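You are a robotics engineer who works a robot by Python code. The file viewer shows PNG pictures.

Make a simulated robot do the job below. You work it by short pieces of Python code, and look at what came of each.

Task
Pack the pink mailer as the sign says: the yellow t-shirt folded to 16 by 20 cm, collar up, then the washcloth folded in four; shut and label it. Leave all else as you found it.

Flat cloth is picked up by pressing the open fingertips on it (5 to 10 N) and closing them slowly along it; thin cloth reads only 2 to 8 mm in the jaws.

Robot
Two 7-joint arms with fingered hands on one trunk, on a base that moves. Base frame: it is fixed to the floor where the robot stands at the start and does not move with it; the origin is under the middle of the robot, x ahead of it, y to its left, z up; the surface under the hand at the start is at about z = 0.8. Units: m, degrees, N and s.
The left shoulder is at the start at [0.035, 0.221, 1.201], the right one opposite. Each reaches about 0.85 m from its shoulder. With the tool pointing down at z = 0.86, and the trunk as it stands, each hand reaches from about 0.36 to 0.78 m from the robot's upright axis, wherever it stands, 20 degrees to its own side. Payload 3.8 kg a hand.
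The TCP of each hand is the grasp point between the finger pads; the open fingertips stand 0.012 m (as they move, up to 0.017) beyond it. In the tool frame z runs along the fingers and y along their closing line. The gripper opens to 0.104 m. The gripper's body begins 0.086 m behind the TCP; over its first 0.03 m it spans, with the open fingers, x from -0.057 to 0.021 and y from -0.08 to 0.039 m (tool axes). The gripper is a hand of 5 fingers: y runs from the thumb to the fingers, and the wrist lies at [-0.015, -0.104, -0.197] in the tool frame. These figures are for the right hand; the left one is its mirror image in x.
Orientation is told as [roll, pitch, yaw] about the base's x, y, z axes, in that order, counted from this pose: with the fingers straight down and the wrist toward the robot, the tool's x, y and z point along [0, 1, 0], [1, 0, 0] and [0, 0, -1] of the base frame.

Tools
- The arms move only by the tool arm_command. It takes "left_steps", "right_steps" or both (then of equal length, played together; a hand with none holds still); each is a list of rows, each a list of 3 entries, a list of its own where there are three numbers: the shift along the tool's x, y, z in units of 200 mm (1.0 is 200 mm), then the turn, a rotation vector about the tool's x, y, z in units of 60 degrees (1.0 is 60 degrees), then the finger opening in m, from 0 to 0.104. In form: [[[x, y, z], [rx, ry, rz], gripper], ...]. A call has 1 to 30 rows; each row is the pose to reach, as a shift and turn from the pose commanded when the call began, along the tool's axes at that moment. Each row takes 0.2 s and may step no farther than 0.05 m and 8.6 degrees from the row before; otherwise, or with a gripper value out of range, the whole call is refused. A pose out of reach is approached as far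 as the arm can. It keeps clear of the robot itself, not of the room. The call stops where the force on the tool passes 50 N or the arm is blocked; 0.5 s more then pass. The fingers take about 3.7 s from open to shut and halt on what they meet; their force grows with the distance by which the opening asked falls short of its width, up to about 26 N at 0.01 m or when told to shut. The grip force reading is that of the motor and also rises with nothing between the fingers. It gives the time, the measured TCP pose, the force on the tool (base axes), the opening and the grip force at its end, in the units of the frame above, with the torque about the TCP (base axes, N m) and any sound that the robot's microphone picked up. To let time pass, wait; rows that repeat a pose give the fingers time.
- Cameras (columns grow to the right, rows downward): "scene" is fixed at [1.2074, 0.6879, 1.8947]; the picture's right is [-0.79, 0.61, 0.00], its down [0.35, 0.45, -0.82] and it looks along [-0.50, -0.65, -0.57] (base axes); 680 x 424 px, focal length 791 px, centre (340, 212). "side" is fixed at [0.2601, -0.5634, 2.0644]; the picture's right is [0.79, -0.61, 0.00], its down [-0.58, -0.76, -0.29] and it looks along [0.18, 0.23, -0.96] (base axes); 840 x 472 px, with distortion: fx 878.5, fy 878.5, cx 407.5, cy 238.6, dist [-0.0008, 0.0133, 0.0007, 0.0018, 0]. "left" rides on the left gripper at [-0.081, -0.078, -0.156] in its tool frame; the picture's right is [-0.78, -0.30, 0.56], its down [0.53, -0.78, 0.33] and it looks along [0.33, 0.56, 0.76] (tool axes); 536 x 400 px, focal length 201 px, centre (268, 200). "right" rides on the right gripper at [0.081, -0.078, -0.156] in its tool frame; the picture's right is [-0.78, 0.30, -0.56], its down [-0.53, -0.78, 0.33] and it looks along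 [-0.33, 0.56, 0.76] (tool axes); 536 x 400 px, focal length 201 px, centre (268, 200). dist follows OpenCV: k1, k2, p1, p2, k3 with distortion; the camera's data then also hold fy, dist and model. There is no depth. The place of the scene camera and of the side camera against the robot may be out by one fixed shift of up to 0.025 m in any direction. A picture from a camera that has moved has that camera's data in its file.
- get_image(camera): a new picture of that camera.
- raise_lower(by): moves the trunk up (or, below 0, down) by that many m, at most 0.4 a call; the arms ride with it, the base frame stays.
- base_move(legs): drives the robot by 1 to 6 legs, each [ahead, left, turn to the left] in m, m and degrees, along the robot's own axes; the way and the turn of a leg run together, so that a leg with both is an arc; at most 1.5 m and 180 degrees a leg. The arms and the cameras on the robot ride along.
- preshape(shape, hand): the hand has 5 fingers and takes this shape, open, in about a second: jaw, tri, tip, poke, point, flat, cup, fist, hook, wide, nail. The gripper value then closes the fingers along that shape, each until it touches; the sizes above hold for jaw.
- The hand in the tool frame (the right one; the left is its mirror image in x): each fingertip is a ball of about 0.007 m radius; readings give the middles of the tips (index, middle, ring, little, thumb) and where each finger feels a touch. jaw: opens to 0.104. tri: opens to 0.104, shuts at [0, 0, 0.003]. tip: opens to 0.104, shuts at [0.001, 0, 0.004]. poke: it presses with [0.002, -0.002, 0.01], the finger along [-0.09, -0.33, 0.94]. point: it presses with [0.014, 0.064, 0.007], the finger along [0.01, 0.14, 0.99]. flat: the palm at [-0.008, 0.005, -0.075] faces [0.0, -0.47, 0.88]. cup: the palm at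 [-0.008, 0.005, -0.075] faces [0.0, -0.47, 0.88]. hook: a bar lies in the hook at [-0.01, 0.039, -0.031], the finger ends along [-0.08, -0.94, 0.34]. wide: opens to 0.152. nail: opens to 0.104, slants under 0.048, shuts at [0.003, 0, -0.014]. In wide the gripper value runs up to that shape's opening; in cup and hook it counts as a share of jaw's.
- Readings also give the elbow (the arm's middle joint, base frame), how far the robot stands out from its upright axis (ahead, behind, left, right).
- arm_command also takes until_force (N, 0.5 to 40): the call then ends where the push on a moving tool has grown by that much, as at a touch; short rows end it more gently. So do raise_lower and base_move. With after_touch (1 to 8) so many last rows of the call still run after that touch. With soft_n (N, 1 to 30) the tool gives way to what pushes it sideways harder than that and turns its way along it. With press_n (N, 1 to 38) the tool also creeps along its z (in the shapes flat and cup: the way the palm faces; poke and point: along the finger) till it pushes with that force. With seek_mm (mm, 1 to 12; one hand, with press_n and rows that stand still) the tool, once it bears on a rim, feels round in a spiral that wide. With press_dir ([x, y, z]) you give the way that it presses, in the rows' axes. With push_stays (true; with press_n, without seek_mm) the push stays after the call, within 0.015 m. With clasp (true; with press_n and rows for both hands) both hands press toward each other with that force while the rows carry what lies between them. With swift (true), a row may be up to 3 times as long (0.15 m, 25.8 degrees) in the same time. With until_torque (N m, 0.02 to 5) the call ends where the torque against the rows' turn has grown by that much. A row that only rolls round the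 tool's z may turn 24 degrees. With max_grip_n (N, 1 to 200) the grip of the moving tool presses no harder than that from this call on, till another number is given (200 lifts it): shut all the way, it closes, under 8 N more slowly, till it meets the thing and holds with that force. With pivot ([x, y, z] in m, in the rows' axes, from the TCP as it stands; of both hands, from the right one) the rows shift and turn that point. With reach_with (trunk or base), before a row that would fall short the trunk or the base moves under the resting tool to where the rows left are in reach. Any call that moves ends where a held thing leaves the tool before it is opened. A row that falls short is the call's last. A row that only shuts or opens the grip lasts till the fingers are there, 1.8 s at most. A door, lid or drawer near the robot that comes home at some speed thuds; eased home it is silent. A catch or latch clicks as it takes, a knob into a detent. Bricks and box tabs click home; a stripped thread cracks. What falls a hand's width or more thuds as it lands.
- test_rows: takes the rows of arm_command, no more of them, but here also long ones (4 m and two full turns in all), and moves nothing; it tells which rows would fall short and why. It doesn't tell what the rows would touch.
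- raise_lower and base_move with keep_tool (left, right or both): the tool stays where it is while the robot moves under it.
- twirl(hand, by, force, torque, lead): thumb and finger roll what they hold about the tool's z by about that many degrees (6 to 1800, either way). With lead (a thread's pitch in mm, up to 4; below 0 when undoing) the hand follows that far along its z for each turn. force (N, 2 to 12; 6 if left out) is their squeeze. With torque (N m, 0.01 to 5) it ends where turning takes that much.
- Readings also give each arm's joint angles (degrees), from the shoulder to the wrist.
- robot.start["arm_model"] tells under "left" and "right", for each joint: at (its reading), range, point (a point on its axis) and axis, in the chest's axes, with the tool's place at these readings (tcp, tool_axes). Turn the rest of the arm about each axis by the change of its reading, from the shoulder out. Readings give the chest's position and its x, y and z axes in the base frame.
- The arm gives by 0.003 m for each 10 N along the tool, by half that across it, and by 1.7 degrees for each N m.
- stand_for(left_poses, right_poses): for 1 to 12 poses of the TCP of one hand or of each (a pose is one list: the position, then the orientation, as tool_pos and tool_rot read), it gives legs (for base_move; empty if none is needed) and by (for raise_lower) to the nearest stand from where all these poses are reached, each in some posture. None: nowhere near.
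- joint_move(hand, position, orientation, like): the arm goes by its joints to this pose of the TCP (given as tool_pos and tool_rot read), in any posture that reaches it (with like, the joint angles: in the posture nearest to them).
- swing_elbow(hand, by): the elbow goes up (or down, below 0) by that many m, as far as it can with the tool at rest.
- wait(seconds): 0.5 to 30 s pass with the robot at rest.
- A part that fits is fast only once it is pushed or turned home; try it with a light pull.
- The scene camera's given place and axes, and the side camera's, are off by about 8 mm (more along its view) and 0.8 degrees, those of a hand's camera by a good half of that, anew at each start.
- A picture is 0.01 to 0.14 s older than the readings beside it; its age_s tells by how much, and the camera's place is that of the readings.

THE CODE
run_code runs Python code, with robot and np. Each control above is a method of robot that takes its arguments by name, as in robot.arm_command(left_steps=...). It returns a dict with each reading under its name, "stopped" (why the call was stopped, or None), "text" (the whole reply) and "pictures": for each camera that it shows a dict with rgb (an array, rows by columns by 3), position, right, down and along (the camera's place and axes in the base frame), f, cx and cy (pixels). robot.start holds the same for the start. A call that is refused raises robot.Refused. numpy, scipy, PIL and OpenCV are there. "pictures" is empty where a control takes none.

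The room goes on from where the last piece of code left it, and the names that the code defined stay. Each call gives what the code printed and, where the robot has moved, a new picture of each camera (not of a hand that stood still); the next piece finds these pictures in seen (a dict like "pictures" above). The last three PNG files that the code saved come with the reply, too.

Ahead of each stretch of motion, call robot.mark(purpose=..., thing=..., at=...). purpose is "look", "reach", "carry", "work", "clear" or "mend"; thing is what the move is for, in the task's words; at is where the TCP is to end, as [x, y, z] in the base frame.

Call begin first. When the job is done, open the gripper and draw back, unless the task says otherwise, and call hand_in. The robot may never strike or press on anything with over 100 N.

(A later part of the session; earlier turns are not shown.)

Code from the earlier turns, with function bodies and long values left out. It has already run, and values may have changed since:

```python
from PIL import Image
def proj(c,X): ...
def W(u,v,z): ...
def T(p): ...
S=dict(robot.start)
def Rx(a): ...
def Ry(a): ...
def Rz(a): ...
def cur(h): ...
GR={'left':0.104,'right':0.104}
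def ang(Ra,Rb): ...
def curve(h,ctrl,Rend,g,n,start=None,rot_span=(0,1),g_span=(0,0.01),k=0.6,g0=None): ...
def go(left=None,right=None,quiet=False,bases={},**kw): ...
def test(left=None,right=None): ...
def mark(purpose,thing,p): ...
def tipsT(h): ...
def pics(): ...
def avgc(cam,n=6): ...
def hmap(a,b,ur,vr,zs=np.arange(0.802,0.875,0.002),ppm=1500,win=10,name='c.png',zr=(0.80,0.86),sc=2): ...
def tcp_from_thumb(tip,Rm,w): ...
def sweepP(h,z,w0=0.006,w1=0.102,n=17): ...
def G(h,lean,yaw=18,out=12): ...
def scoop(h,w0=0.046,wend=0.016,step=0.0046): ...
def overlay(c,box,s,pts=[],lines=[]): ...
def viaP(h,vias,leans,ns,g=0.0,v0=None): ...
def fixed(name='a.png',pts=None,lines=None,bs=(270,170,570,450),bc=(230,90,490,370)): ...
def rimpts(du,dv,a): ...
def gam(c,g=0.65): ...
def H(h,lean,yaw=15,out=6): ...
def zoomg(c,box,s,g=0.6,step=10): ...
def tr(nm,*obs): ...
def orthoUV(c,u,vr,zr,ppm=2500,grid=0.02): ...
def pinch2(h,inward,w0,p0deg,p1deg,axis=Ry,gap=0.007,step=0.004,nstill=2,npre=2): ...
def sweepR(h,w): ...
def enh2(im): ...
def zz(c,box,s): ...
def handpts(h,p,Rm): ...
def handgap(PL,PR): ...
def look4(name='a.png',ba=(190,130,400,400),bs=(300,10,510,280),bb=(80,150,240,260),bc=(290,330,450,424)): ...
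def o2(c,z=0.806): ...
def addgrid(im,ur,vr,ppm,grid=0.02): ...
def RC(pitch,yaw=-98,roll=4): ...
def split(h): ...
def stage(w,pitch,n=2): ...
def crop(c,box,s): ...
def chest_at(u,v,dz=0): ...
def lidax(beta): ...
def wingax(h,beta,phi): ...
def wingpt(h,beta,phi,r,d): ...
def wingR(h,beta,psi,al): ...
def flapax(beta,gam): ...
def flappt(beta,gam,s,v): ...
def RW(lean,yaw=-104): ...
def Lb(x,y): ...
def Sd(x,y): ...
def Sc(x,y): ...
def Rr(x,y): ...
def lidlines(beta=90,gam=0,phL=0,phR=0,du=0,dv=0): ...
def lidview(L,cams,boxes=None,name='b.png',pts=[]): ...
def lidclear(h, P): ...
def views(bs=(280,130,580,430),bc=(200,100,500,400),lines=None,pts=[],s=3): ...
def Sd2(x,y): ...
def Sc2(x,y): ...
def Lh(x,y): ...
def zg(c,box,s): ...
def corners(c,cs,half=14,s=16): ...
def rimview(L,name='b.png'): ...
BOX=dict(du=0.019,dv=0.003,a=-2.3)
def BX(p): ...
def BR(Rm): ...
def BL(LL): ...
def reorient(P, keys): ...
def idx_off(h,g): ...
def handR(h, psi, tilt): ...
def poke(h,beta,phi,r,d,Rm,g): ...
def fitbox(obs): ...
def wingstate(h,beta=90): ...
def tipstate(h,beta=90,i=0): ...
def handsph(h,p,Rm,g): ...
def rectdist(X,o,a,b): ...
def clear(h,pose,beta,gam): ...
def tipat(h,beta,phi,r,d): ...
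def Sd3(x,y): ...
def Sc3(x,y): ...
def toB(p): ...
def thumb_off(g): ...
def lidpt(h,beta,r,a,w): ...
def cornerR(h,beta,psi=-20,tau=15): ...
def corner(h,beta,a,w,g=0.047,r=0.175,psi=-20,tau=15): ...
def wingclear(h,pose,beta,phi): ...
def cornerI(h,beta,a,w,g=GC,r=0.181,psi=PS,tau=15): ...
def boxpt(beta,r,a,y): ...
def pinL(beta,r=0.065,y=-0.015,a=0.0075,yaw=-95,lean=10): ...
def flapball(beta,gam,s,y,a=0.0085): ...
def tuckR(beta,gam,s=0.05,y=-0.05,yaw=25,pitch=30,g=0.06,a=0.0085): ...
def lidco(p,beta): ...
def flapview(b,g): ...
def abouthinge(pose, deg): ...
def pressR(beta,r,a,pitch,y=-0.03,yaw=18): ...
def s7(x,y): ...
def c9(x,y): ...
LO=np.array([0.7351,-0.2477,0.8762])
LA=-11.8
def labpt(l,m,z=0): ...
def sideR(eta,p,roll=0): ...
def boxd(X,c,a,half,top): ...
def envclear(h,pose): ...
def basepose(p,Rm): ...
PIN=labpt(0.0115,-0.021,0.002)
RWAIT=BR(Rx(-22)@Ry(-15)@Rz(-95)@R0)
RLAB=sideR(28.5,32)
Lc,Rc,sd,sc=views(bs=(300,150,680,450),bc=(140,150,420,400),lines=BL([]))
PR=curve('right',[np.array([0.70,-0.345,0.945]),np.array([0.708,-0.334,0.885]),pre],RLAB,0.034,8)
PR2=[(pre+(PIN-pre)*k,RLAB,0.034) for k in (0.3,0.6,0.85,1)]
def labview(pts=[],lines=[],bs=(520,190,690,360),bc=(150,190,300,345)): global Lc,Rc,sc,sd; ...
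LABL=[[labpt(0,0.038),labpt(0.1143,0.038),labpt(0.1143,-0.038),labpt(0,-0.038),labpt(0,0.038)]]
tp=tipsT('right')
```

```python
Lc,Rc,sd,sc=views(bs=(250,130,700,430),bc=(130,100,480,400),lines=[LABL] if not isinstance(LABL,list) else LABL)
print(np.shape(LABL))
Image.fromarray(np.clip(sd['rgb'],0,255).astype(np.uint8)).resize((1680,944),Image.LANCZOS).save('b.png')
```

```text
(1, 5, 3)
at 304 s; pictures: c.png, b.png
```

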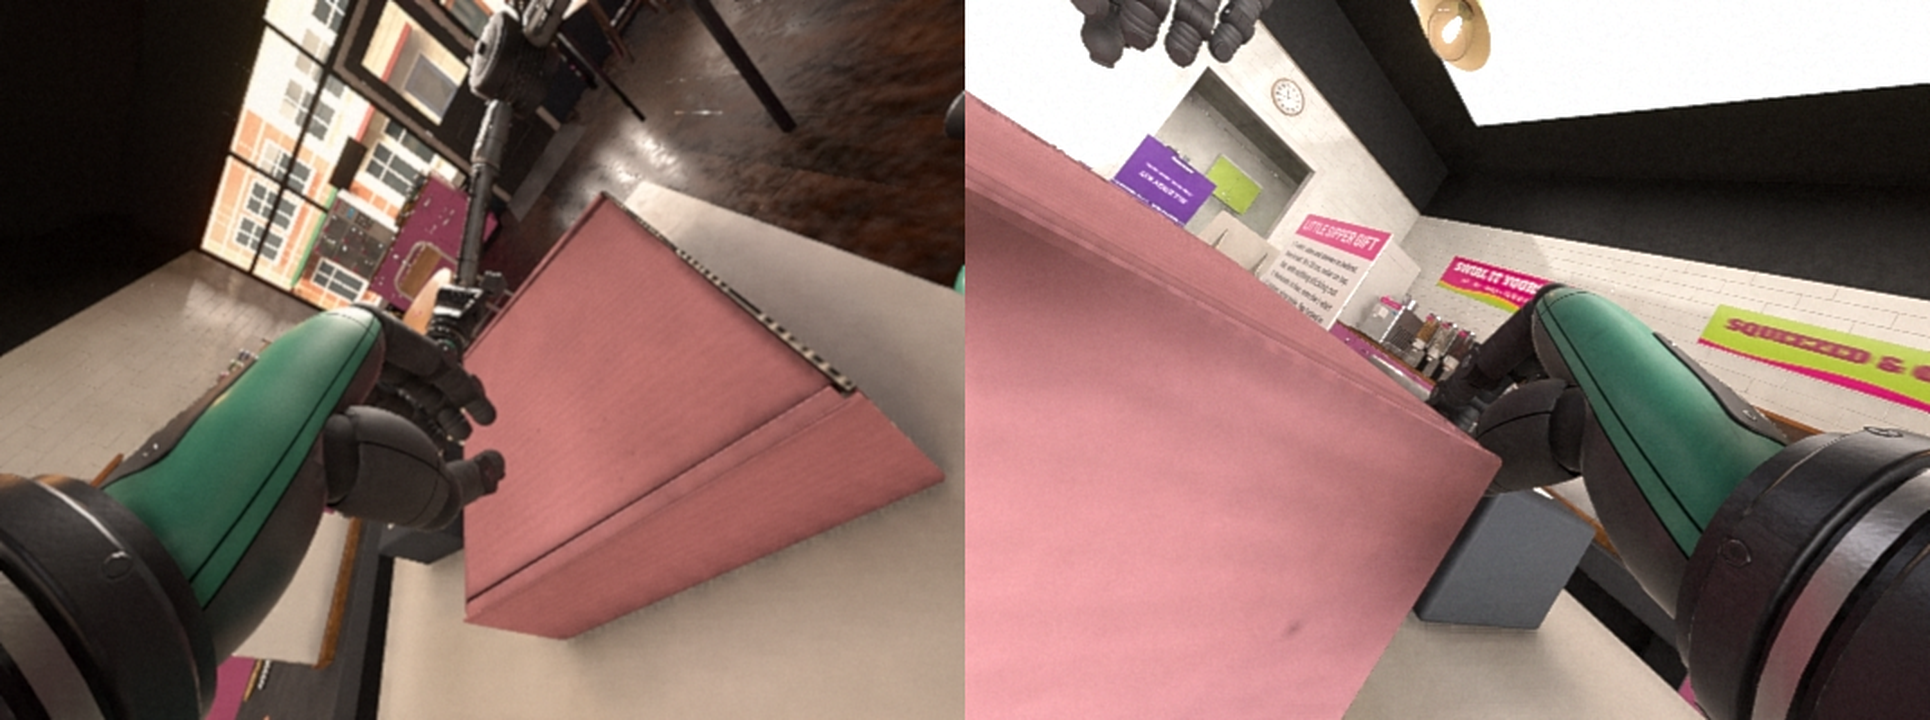

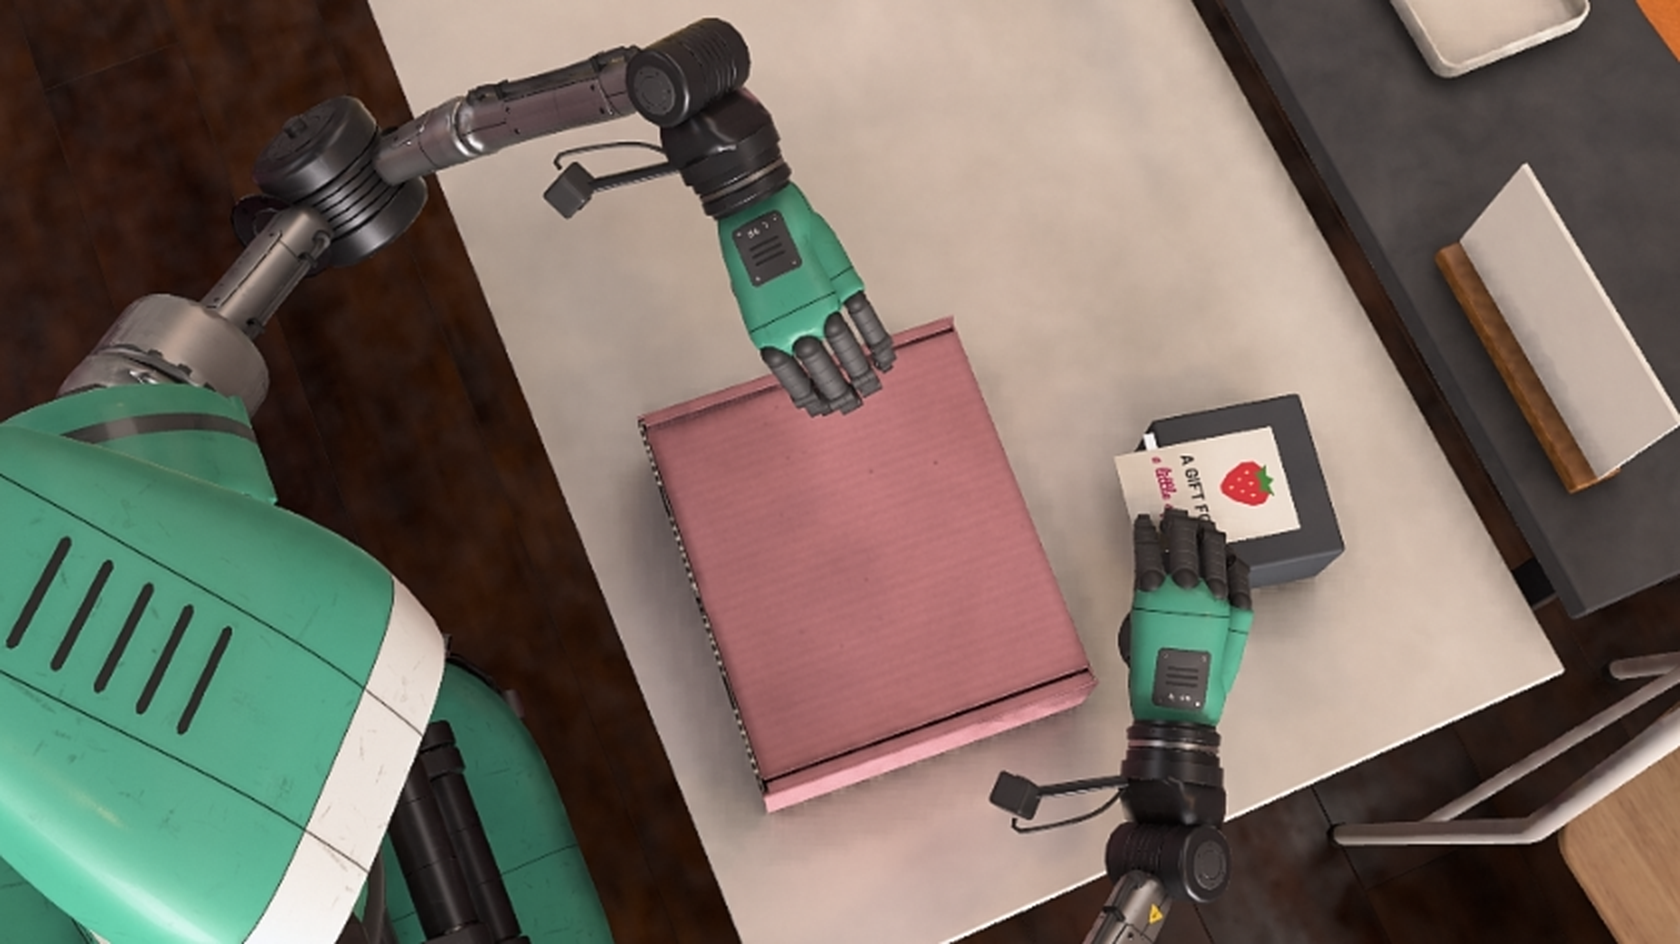

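```python
p0,Ra=cur('right')
path=curve('right',[p0+np.array([-0.008,0,0.014]),p0+np.array([-0.022,0.0,0.045])],Ra,0.0,7)
for q in path: print(q[0].round(3),envclear('right',q))
test(right=path)
print(S['right_joint angles'],S['left_joint angles'])
print(RWAIT, T(S['right_ft_force']),T(S['left_ft_force']))
print(S['text'])
```

```text
[ 0.741 -0.27   0.882] [(0.019, 14), (0.006, 2), (0.052, 16), (0.003, 1)]
[ 0.738 -0.27   0.886] [(0.02, 14), (0.01, 2), (0.056, 16), (0.008, 1)]
[ 0.735 -0.27   0.893] [(0.022, 14), (0.017, 2), (0.063, 16), (0.016, 1)]
[ 0.73  -0.27   0.902] [(0.019, 6), (0.026, 2), (0.072, 16), (0.024, 4)]
[ 0.726 -0.27   0.911] [(0.018, 6), (0.036, 2), (0.081, 16), (0.033, 4)]
[ 0.722 -0.27   0.919] [(0.019, 6), (0.045, 2), (0.089, 16), (0.042, 4)]
[ 0.72  -0.27   0.924] [(0.021, 6), (0.05, 2), (0.094, 16), (0.047, 4)]
every row is in reach
right fingertips at the last pose, as now bent (base frame): [[0.627, -0.436, 0.923], [0.64, -0.447, 0.925], [0.651, -0.461, 0.927], [0.653, -0.48, 0.931], [0.627, -0.446, 0.914]]
[108.7, 39.2, -108.3, 70.9, 39.8, 37.9, 52.8] [75.6, 44.2, -27.6, 100.1, 109.2, -82.2, -54.9]
[[ 0.9609 -0.151   0.2321]
 [-0.0534 -0.9236 -0.3795]
 [ 0.2717  0.3523 -0.8956]] [1.5825 1.8589 2.7   ] [-0.1431 -0.244   0.7   ]
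time: 304.4
left_tool_pos: [0.5193, -0.2482, 0.954]
left_tool_rot: [17.1, -20.7, -113.9]
left_ft_force: [-0.2, -0.2, 0.7]
left_moment: [0.1, -0.02, 0.01]
left_gripper_width: 0.0122
left_finger_force: 0.1
left_shape: jaw
left_fingertips: [[-0.0063, 0.0129, 0.0041], [0.0106, 0.0123, 0.0039], [0.027, 0.0126, 0.0004], [0.041, 0.0166, -0.0115], [-0.0003, -0.0147, 0.0019]]
left_joint angles: [75.6, 44.2, -27.6, 100.1, 109.2, -82.2, -54.9]
left_elbow: [0.3538, 0.103, 0.9021]
right_tool_pos: [0.6501, -0.4483, 0.8792]
right_tool_rot: [0.1, -58.1, 47.2]
right_ft_force: [2.0, 1.4, 2.7]
right_moment: [0.04, -0.16, -0.03]
right_gripper_width: 0.0
right_finger_force: 6.3
right_shape: jaw
right_fingertips: [[0.0054, 0.0037, 0.0039], [-0.011, 0.0045, 0.0037], [-0.0288, 0.0045, 0.0015], [-0.0434, 0.0022, -0.0123], [0.0009, -0.0082, 0.003]]
right_touch: [[0.0062, -0.0018, 0.0062], [-0.0119, -0.0007, 0.0061], [-0.0274, 0.0001, 0.002], -, [-0.0002, -0.0043, -0.0014]]
right_joint angles: [108.7, 39.2, -108.3, 70.9, 39.8, 37.9, 52.8]
right_elbow: [0.2, -0.6821, 0.9911]
right joints allow a turn about the tool's z of: [30.0, -60.0]
trunk travel left (down, up): [-0.097, 0.359]
robot x, y, heading: [-0.0356, -0.2304, -14.5]
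stands out: [0.77, 0.37, 0.5, 0.46]
chest position: [0.0234, -0.24, 1.0135]
chest axes: [[0.9159, -0.2358, -0.3249], [0.2493, 0.9684, -0.0002], [0.3147, -0.0808, 0.9457]]
at 304 s; pictures: scene, side
```

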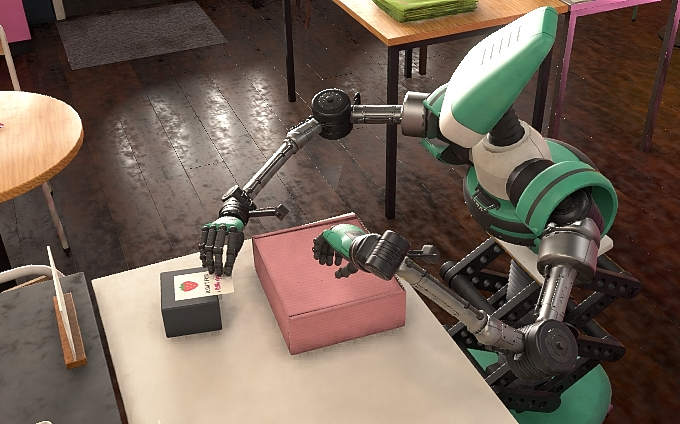

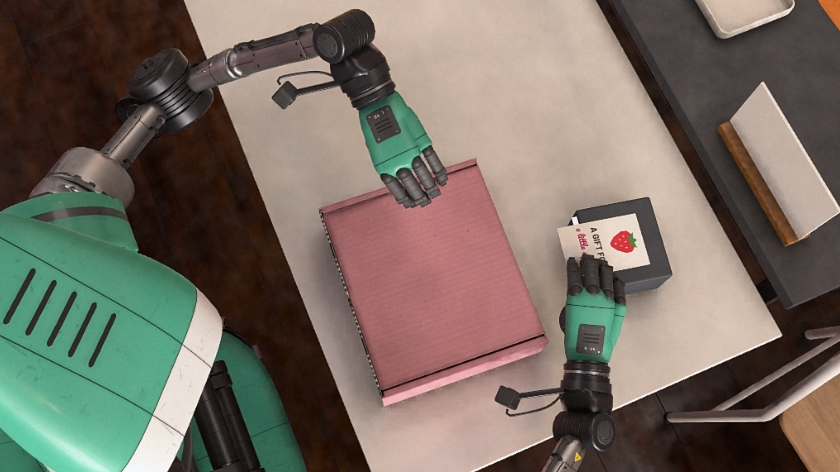

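```python
mark('work','gift label',path[-1][0])
r=go(right=path,until_force=8)
print(S.get('right_touch'))
labview(bs=(500,170,690,360))
Image.fromarray(np.hstack([Lc['rgb'],Rc['rgb']]).astype(np.uint8)).resize((1930,720),Image.LANCZOS).save('c.png')
```

```text
t 306.9 stopped: None
  left uvz [ 0.5653 -0.1096  0.954 ] rpyT [ 17.1 -20.7 -99.3] F [ 0.2 -0.4  0.3] w 0.0122 gf 0.0 q [76.1, 44.2, -27.5, 100.2, 109.3, -82.4, -54.5]
  right uvz [ 0.7204 -0.2714  0.9226] rpyT [  0.2 -58.   61.6] F [-0.   0.4  0. ] w 0.0 gf 6.2 q [116.2, 44.8, -110.0, 81.3, 41.2, 32.8, 54.1]
  | right_touch: [[0.0063, -0.0024, 0.0044], -, [-0.0266, -0.0032, -0.0002], -, [0.0007, -0.0026, 0.003]]
  | right joints allow a turn about the tool's z of: [30.0, -240.0]
[[0.0063, -0.0024, 0.0044], None, [-0.0266, -0.0032, -0.0002], None, [0.0007, -0.0026, 0.003]]
at 307 s; pictures: scene, right, side, a.png, c.png
```

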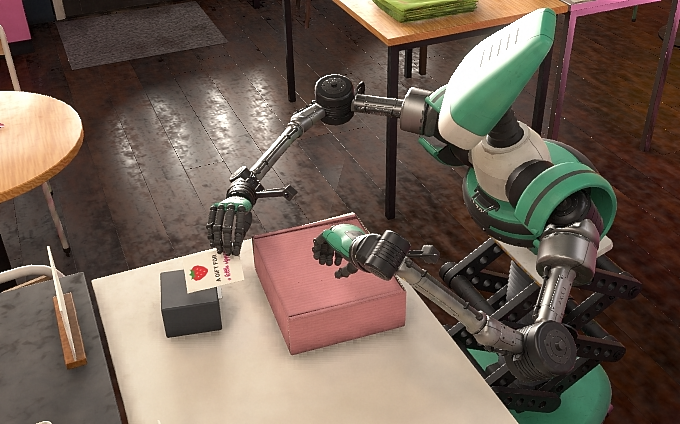

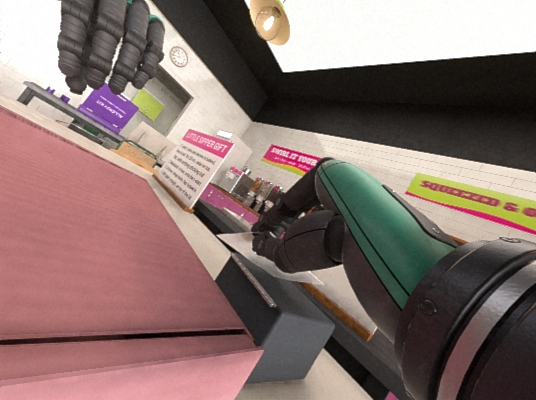

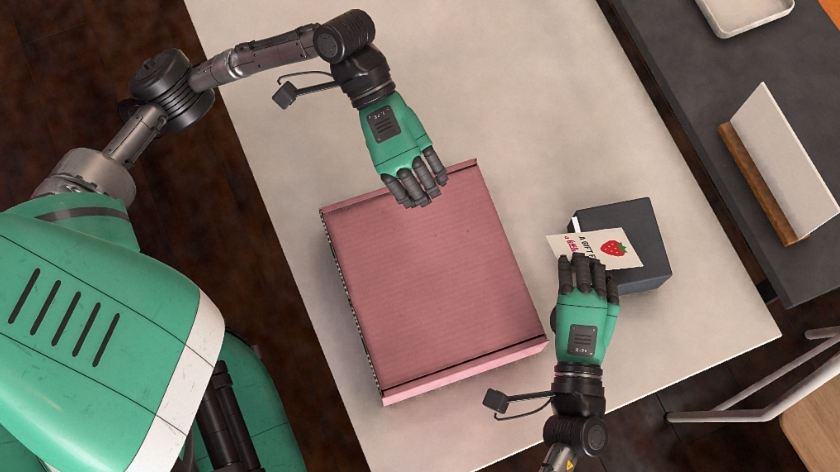

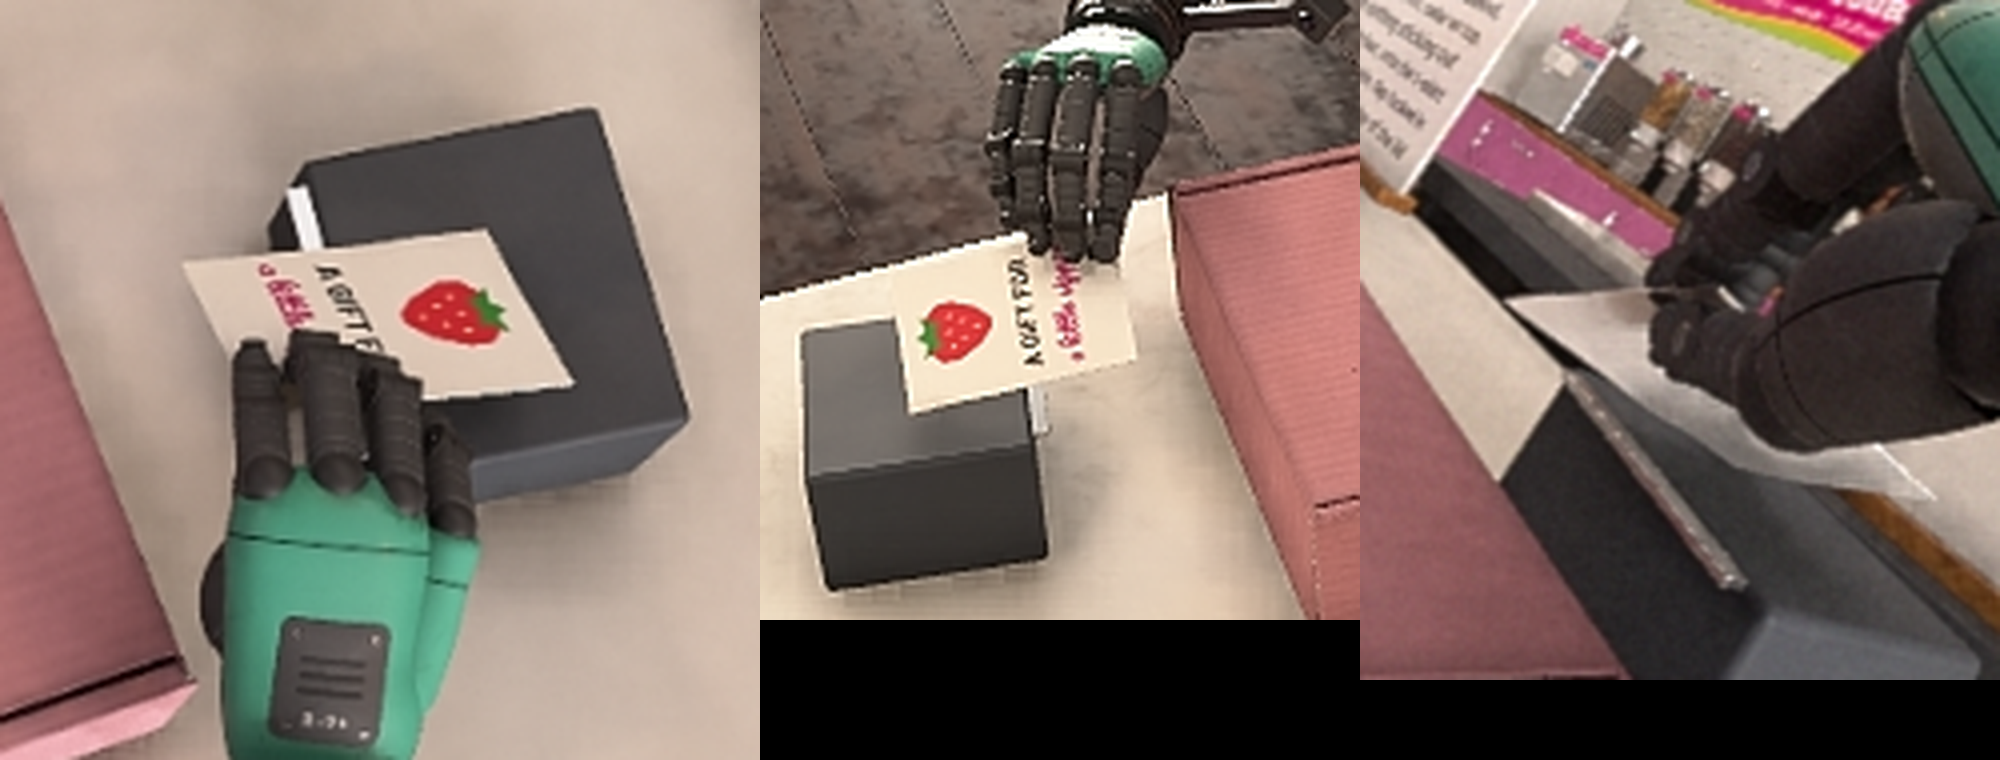

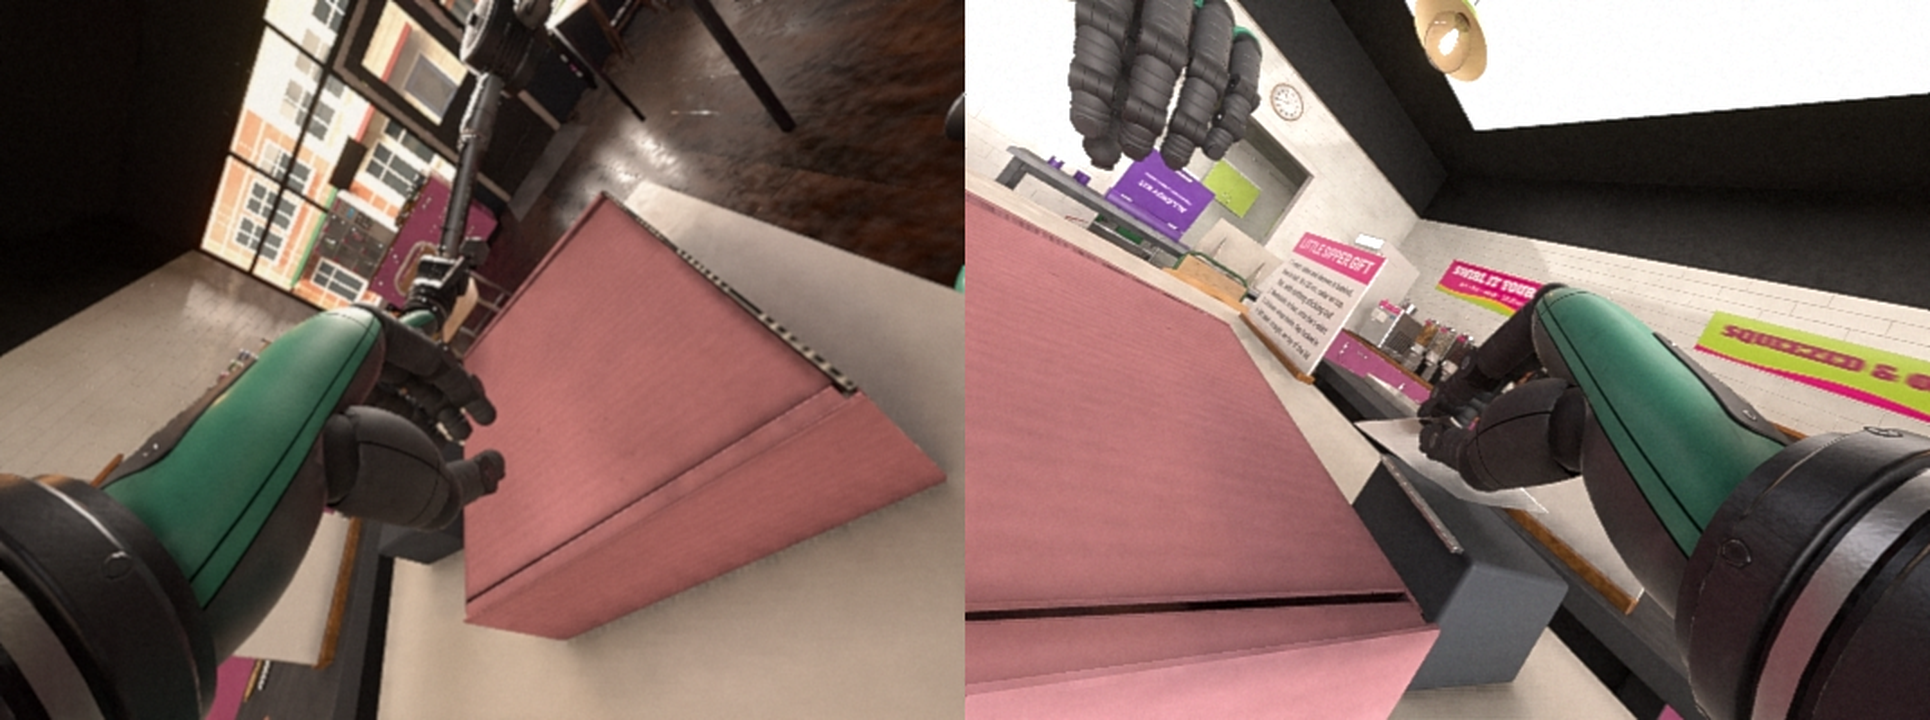

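```python
from scipy.optimize import least_squares
from scipy.spatial.transform import Rotation as Rot
LW,LL=0.0762,0.1143
CN={'NL':(-LL/2,LW/2,0),'FL':(LL/2,LW/2,0),'FR':(LL/2,-LW/2,0),'NR':(-LL/2,-LW/2,0)}
obs=[(sd,'NL',545.75,235.75),(sd,'FL',621.75,227.25),(sd,'FR',643.5,266.25),(sc,'NL',244.25,279.25),(sc,'FL',187.75,293.25),(sc,'FR',182,256.5),(Rc,'NL',215.75,235.25),(Rc,'FR',323.75,284.5)]
def fitlab(obs,x0,off=0.0):
    def f(x):
        Rm=Rot.from_rotvec(x[3:]).as_matrix()
        return np.concatenate([proj(c,W(*(x[:3]+Rm@np.array(CN[k]))))-np.array([u-off,v-off]) for c,k,u,v in obs])
    s=least_squares(f,x0);return s.x,s.fun.reshape(-1,2).round(1)
for off in (0,0.5):
    x,res=fitlab(obs,np.r_[0.77,-0.26,0.91,-0.4,0,-0.2],off);print(x,res.tolist())
    RL=Rot.from_rotvec(x[3:]).as_matrix();print(RL.round(3))
    for k in CN: print(k,(x[:3]+RL@np.array(CN[k])).round(4))
    p,Rm=cur('right');print('in tool',((x[:3]-p)@Rm).round(4));print((Rm.T@RL).round(3))
    print('tips in label',((tipsT('right')-x[:3])@RL).round(4))
```

```text
[ 0.767  -0.2655  0.9007 -0.4372  0.1827 -0.2062] [[-0.9, 1.1], [0.3, 0.1], [-0.4, 0.7], [0.3, 1.5], [-0.6, 0.4], [0.4, 2.7], [0.7, -0.8], [1.4, -0.9]]
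[[ 0.963  0.158  0.219]
 [-0.236  0.886  0.4  ]
 [-0.131 -0.436  0.89 ]]
NL [ 0.718  -0.2183  0.8915]
FL [ 0.828  -0.2453  0.8766]
FR [ 0.816  -0.3128  0.9099]
NR [ 0.7059 -0.2858  0.9248]
in tool [-0.0383 -0.0041  0.0346]
[[-0.96   0.279 -0.002]
 [ 0.022  0.083  0.996]
 [ 0.278  0.957 -0.085]]
tips in label [[-0.0504 -0.0166  0.0103]
 [-0.0342 -0.0217  0.0103]
 [-0.0195 -0.0304  0.0097]
 [-0.008  -0.0458  0.0103]
 [-0.0453 -0.02   -0.0012]]
[ 0.7667 -0.265   0.9011 -0.4301  0.176  -0.2058] [[-0.6, 1.2], [0.7, -0.1], [-0.2, 0.8], [1.0, 1.9], [-0.0, 0.8], [1.1, 3.1], [1.0, -0.9], [1.7, -1.1]]
[[ 0.964  0.16   0.212]
 [-0.234  0.889  0.394]
 [-0.125 -0.43   0.894]]
NL [ 0.7177 -0.2178  0.8919]
FL [ 0.8279 -0.2445  0.8776]
FR [ 0.8157 -0.3122  0.9104]
NR [ 0.7055 -0.2855  0.9247]
in tool [-0.0379 -0.0035  0.0347]
[[-0.96   0.279  0.001]
 [ 0.028  0.09   0.996]
 [ 0.277  0.956 -0.095]]
tips in label [[-0.0499 -0.0167  0.0102]
 [-0.0338 -0.0218  0.0101]
 [-0.019  -0.0306  0.0095]
 [-0.0076 -0.046   0.0102]
 [-0.0449 -0.0203 -0.0013]]
at 307 s; pictures: none, as the robot has not moved
```

```python
def fitlab2(obs,x0,wplane=1500):
    p,Rm=cur('right');tp=tipsT('right')
    def f(x):
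        Rl=Rot.from_rotvec(x[3:6]).as_matrix();o=x[6:9]
        r=[proj(c,W(*(x[:3]+(0 if c is Rc else o)+Rl@np.array(CN[k]))))-np.array([u,v]) for c,k,u,v in obs]
        d=((tp-x[:3])@Rl)[:,2]
        r.append(np.array([d[0]+d[4],(d[0]-d[2])*0.5])*wplane);r.append(o/0.004)
        return np.concatenate(r)
    s=least_squares(f,np.r_[x0[:6],0,0,0]);return s.x,s.fun.round(1)
x,res=fitlab2(obs,x);print(x.round(4),res)
RL=Rot.from_rotvec(x[3:6]).as_matrix();p,Rm=cur('right')
LT=(x[:3]-p)@Rm;LR=Rm.T@RL;print(LT.round(4));print(LR.round(3))
def labcorn(p,Rm): return np.array([p+Rm@(LT+LR@np.array(CN[k])) for k in ('NL','FL','FR','NR','NL')])
print(labcorn(p,Rm).round(4))
LC=boxpt(0,0.115,0,0);print(LC,BOX)
YAW=-4.4
def lidframe(): return Rz(YAW)@Ry(-1.0)
print(lidframe().round(3))
def place(phi,h,ctr=None):
    # hand pose: label's left edge h over the lid, tilted phi about it
    F=lidframe();c=np.array([LC[0],LC[1],0.889]) if ctr is None else ctr
    E=c+F@np.array([0,LW/2,h]);Rl=F@Rx(-phi)
    cl=E-Rl@np.array([0,LW/2,0]);Rh=Rl@LR.T
    return cl-Rh@LT,Rh
for phi in (24,27,30):
    ph,Rh=place(phi,0);print(phi,ph.round(4),Rh.round(3).tolist(),envclear('right',(ph,Rh,0)),envclear('right',(ph,Rh,0.014)),round(ang(Rm,Rh),1))
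print(labcorn(*place(27,0)).round(4))
```

```text
[ 0.7689 -0.2635  0.8996 -0.505   0.2434 -0.2134 -0.0017 -0.0012  0.0058] [-0.4 -0.7  0.1  1.6  0.3 -0.6  0.  -0.1 -0.2 -0.1  0.2  1.1  0.6 -0.5 -0.  -0.8  0.4 -0.  -0.4 -0.3  1.5]
[-0.0391 -0.0036  0.0376]
[[-0.96   0.279 -0.033]
 [-0.032  0.009  0.999]
 [ 0.279  0.96  -0.   ]]
[[ 0.7201 -0.216   0.8906]
 [ 0.8285 -0.2458  0.8704]
 [ 0.8178 -0.3109  0.9085]
 [ 0.7093 -0.2811  0.9287]
 [ 0.7201 -0.216   0.8906]]
[ 0.5522 -0.2041  0.89  ] {'du': np.float64(0.025127166727746012), 'dv': np.float64(0.02507805235576599), 'a': np.float64(-4.122900919565694)}
[[ 0.997  0.077 -0.017]
 [-0.077  0.997  0.001]
 [ 0.017  0.     1.   ]]
24 [ 0.5023 -0.219   0.916 ] [[-0.936, -0.016, 0.352], [0.314, 0.418, 0.853], [-0.161, 0.909, -0.386]] [(-0.009, 6), (0.229, 3), (0.054, 16), (0.222, 3)] [(-0.011, 6), (0.232, 3), (0.054, 16), (0.224, 3)] 16.6
27 [ 0.5024 -0.2175  0.9189] [[-0.936, -0.012, 0.351], [0.306, 0.464, 0.831], [-0.173, 0.886, -0.431]] [(-0.002, 6), (0.231, 3), (0.068, 16), (0.223, 3)] [(-0.004, 6), (0.233, 3), (0.068, 16), (0.226, 3)] 15.8
30 [ 0.5024 -0.2158  0.9218] [[-0.937, -0.008, 0.35], [0.297, 0.51, 0.807], [-0.185, 0.86, -0.475]] [(0.005, 6), (0.232, 3), (0.083, 16), (0.225, 3)] [(0.003, 6), (0.235, 3), (0.083, 16), (0.228, 3)] 15.6
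[[ 0.4981 -0.1617  0.888 ]
 [ 0.6121 -0.1705  0.89  ]
 [ 0.6062 -0.2381  0.9246]
 [ 0.4923 -0.2293  0.9226]
 [ 0.4981 -0.1617  0.888 ]]
at 307 s; pictures: none, as the robot has not moved
```

```python
ph,Rh=place(33,0.014);print(ph)
p0,Ra=cur('right')
path=curve('right',[p0+np.array([0,0.0,0.065]),np.array([0.60,-0.245,1.0]),ph+np.array([0.01,-0.003,0.035]),ph],Rh,0.0,13)
pl,Rl_=cur('left')
for q in path: print(q[0].round(3),envclear('right',q)[0],'lowest label',labcorn(q[0],q[1])[:2].round(3).tolist())
print(handgap([(pl,Rl_,0.012)]*len(path),path))
test(right=path)
print(tipsT('left').round(3))
```

```text
[ 0.5023 -0.2139  0.9385]
[ 0.719 -0.271  0.932] (0.027, 6) lowest label [[0.719, -0.216, 0.9], [0.828, -0.245, 0.881]]
[ 0.714 -0.27   0.945] (0.036, 6) lowest label [[0.713, -0.215, 0.912], [0.823, -0.243, 0.894]]
[ 0.703 -0.267  0.958] (0.045, 6) lowest label [[0.702, -0.212, 0.925], [0.812, -0.239, 0.908]]
[ 0.684 -0.263  0.969] (0.056, 6) lowest label [[0.682, -0.208, 0.936], [0.793, -0.233, 0.921]]
[ 0.657 -0.256  0.977] (0.064, 6) lowest label [[0.655, -0.202, 0.944], [0.767, -0.225, 0.931]]
[ 0.626 -0.249  0.981] (0.068, 6) lowest label [[0.624, -0.194, 0.947], [0.736, -0.215, 0.937]]
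[ 0.593 -0.24   0.981] (0.068, 6) lowest label [[0.591, -0.186, 0.946], [0.703, -0.205, 0.938]]
[ 0.563 -0.232  0.976] (0.063, 6) lowest label [[0.56, -0.178, 0.941], [0.673, -0.195, 0.936]]
[ 0.539 -0.225  0.969] (0.056, 6) lowest label [[0.535, -0.172, 0.933], [0.649, -0.186, 0.93]]
[ 0.521 -0.22   0.96 ] (0.047, 6) lowest label [[0.517, -0.167, 0.924], [0.631, -0.179, 0.923]]
[ 0.51  -0.216  0.951] (0.038, 6) lowest label [[0.506, -0.164, 0.915], [0.62, -0.175, 0.915]]
[ 0.505 -0.215  0.944] (0.031, 6) lowest label [[0.5, -0.162, 0.908], [0.614, -0.172, 0.909]]
[ 0.502 -0.214  0.939] (0.026, 6) lowest label [[0.498, -0.162, 0.902], [0.612, -0.17, 0.904]]
[0.148 0.141 0.128 0.109 0.085 0.059 0.037 0.024 0.022 0.027 0.032 0.034 0.035]
every row is in reach
right fingertips at the last pose, as now bent (base frame): [[0.429, -0.326, 0.937], [0.443, -0.334, 0.942], [0.455, -0.346, 0.946], [0.461, -0.362, 0.955], [0.432, -0.335, 0.93]]
[[ 0.558 -0.123  0.953]
 [ 0.575 -0.123  0.958]
 [ 0.589 -0.123  0.966]
 [ 0.599 -0.123  0.981]
 [ 0.568 -0.097  0.947]]
at 307 s; pictures: scene, side
```

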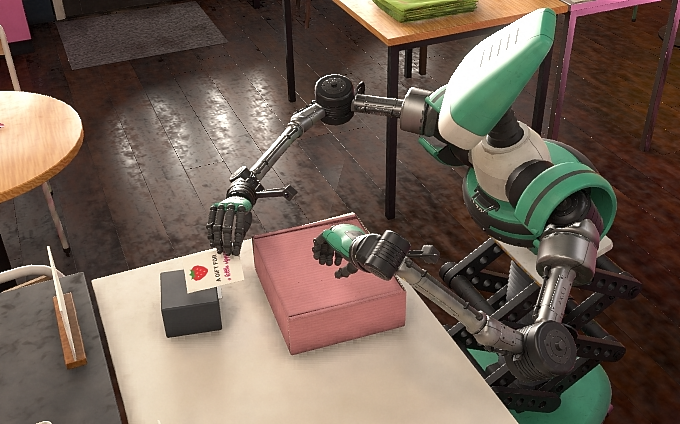

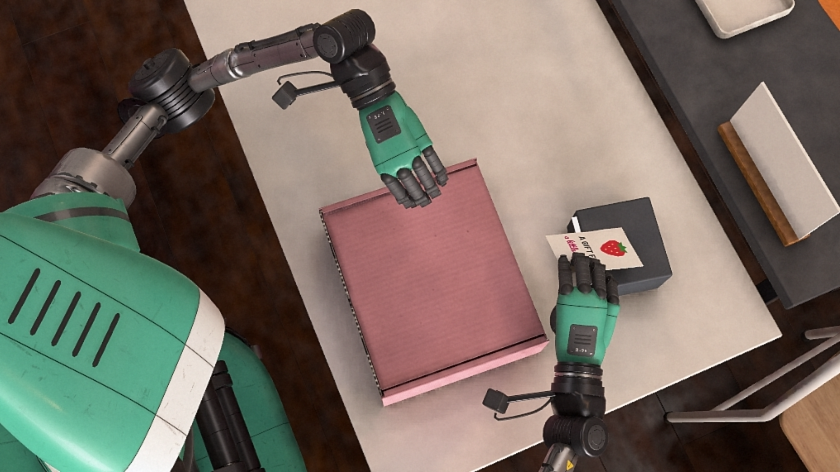

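```python
ph,Rh=place(33,0.016)
path=curve('right',[p0+np.array([0,0.0,0.06]),np.array([0.60,-0.25,0.99]),ph+np.array([0.01,-0.008,0.03]),ph],Rh,0.0,13)
mark('carry','gift label',ph)
r=go(right=path)
print(S.get('right_touch'))
Lc,Rc=pics();sd=avgc('side');sc=avgc('scene')
LBC=labcorn(*cur('right'))
lidview([LBC]+BL([]),[(sd,(310,150,560,410),4),(sc,(240,200,420,340),5)],name='a.png')
lidview([LBC],[(Lc,(200,100,400,360),4),(Rc,(160,140,380,360),4)],name='c.png')
```

```text
t 310.0 stopped: None
  left uvz [ 0.5654 -0.1095  0.954 ] rpyT [ 17.1 -20.7 -99.3] F [ 0.2 -0.4  0.2] w 0.0122 gf 0.2 q [76.1, 44.2, -27.5, 100.2, 109.3, -82.4, -54.5]
  right uvz [ 0.5017 -0.2127  0.9401] rpyT [-21.2 -56.4  90.8] F [ 0.2  0.1 -0.1] w 0.0 gf 5.8 q [112.2, 66.1, -100.7, 127.7, 41.1, 17.1, 33.2]
  | right_touch: [[0.007, -0.0015, 0.003], [-0.0118, -0.002, 0.0013], [-0.026, -0.0027, -0.0003], -, [0.0006, -0.0021, 0.0032]]
  | right joints allow a turn about the tool's z of: [10.0, -240.0]
[[0.007, -0.0015, 0.003], [-0.0118, -0.002, 0.0013], [-0.026, -0.0027, -0.0003], None, [0.0006, -0.0021, 0.0032]]
at 310 s; pictures: scene, right, side, a.png, c.png
```

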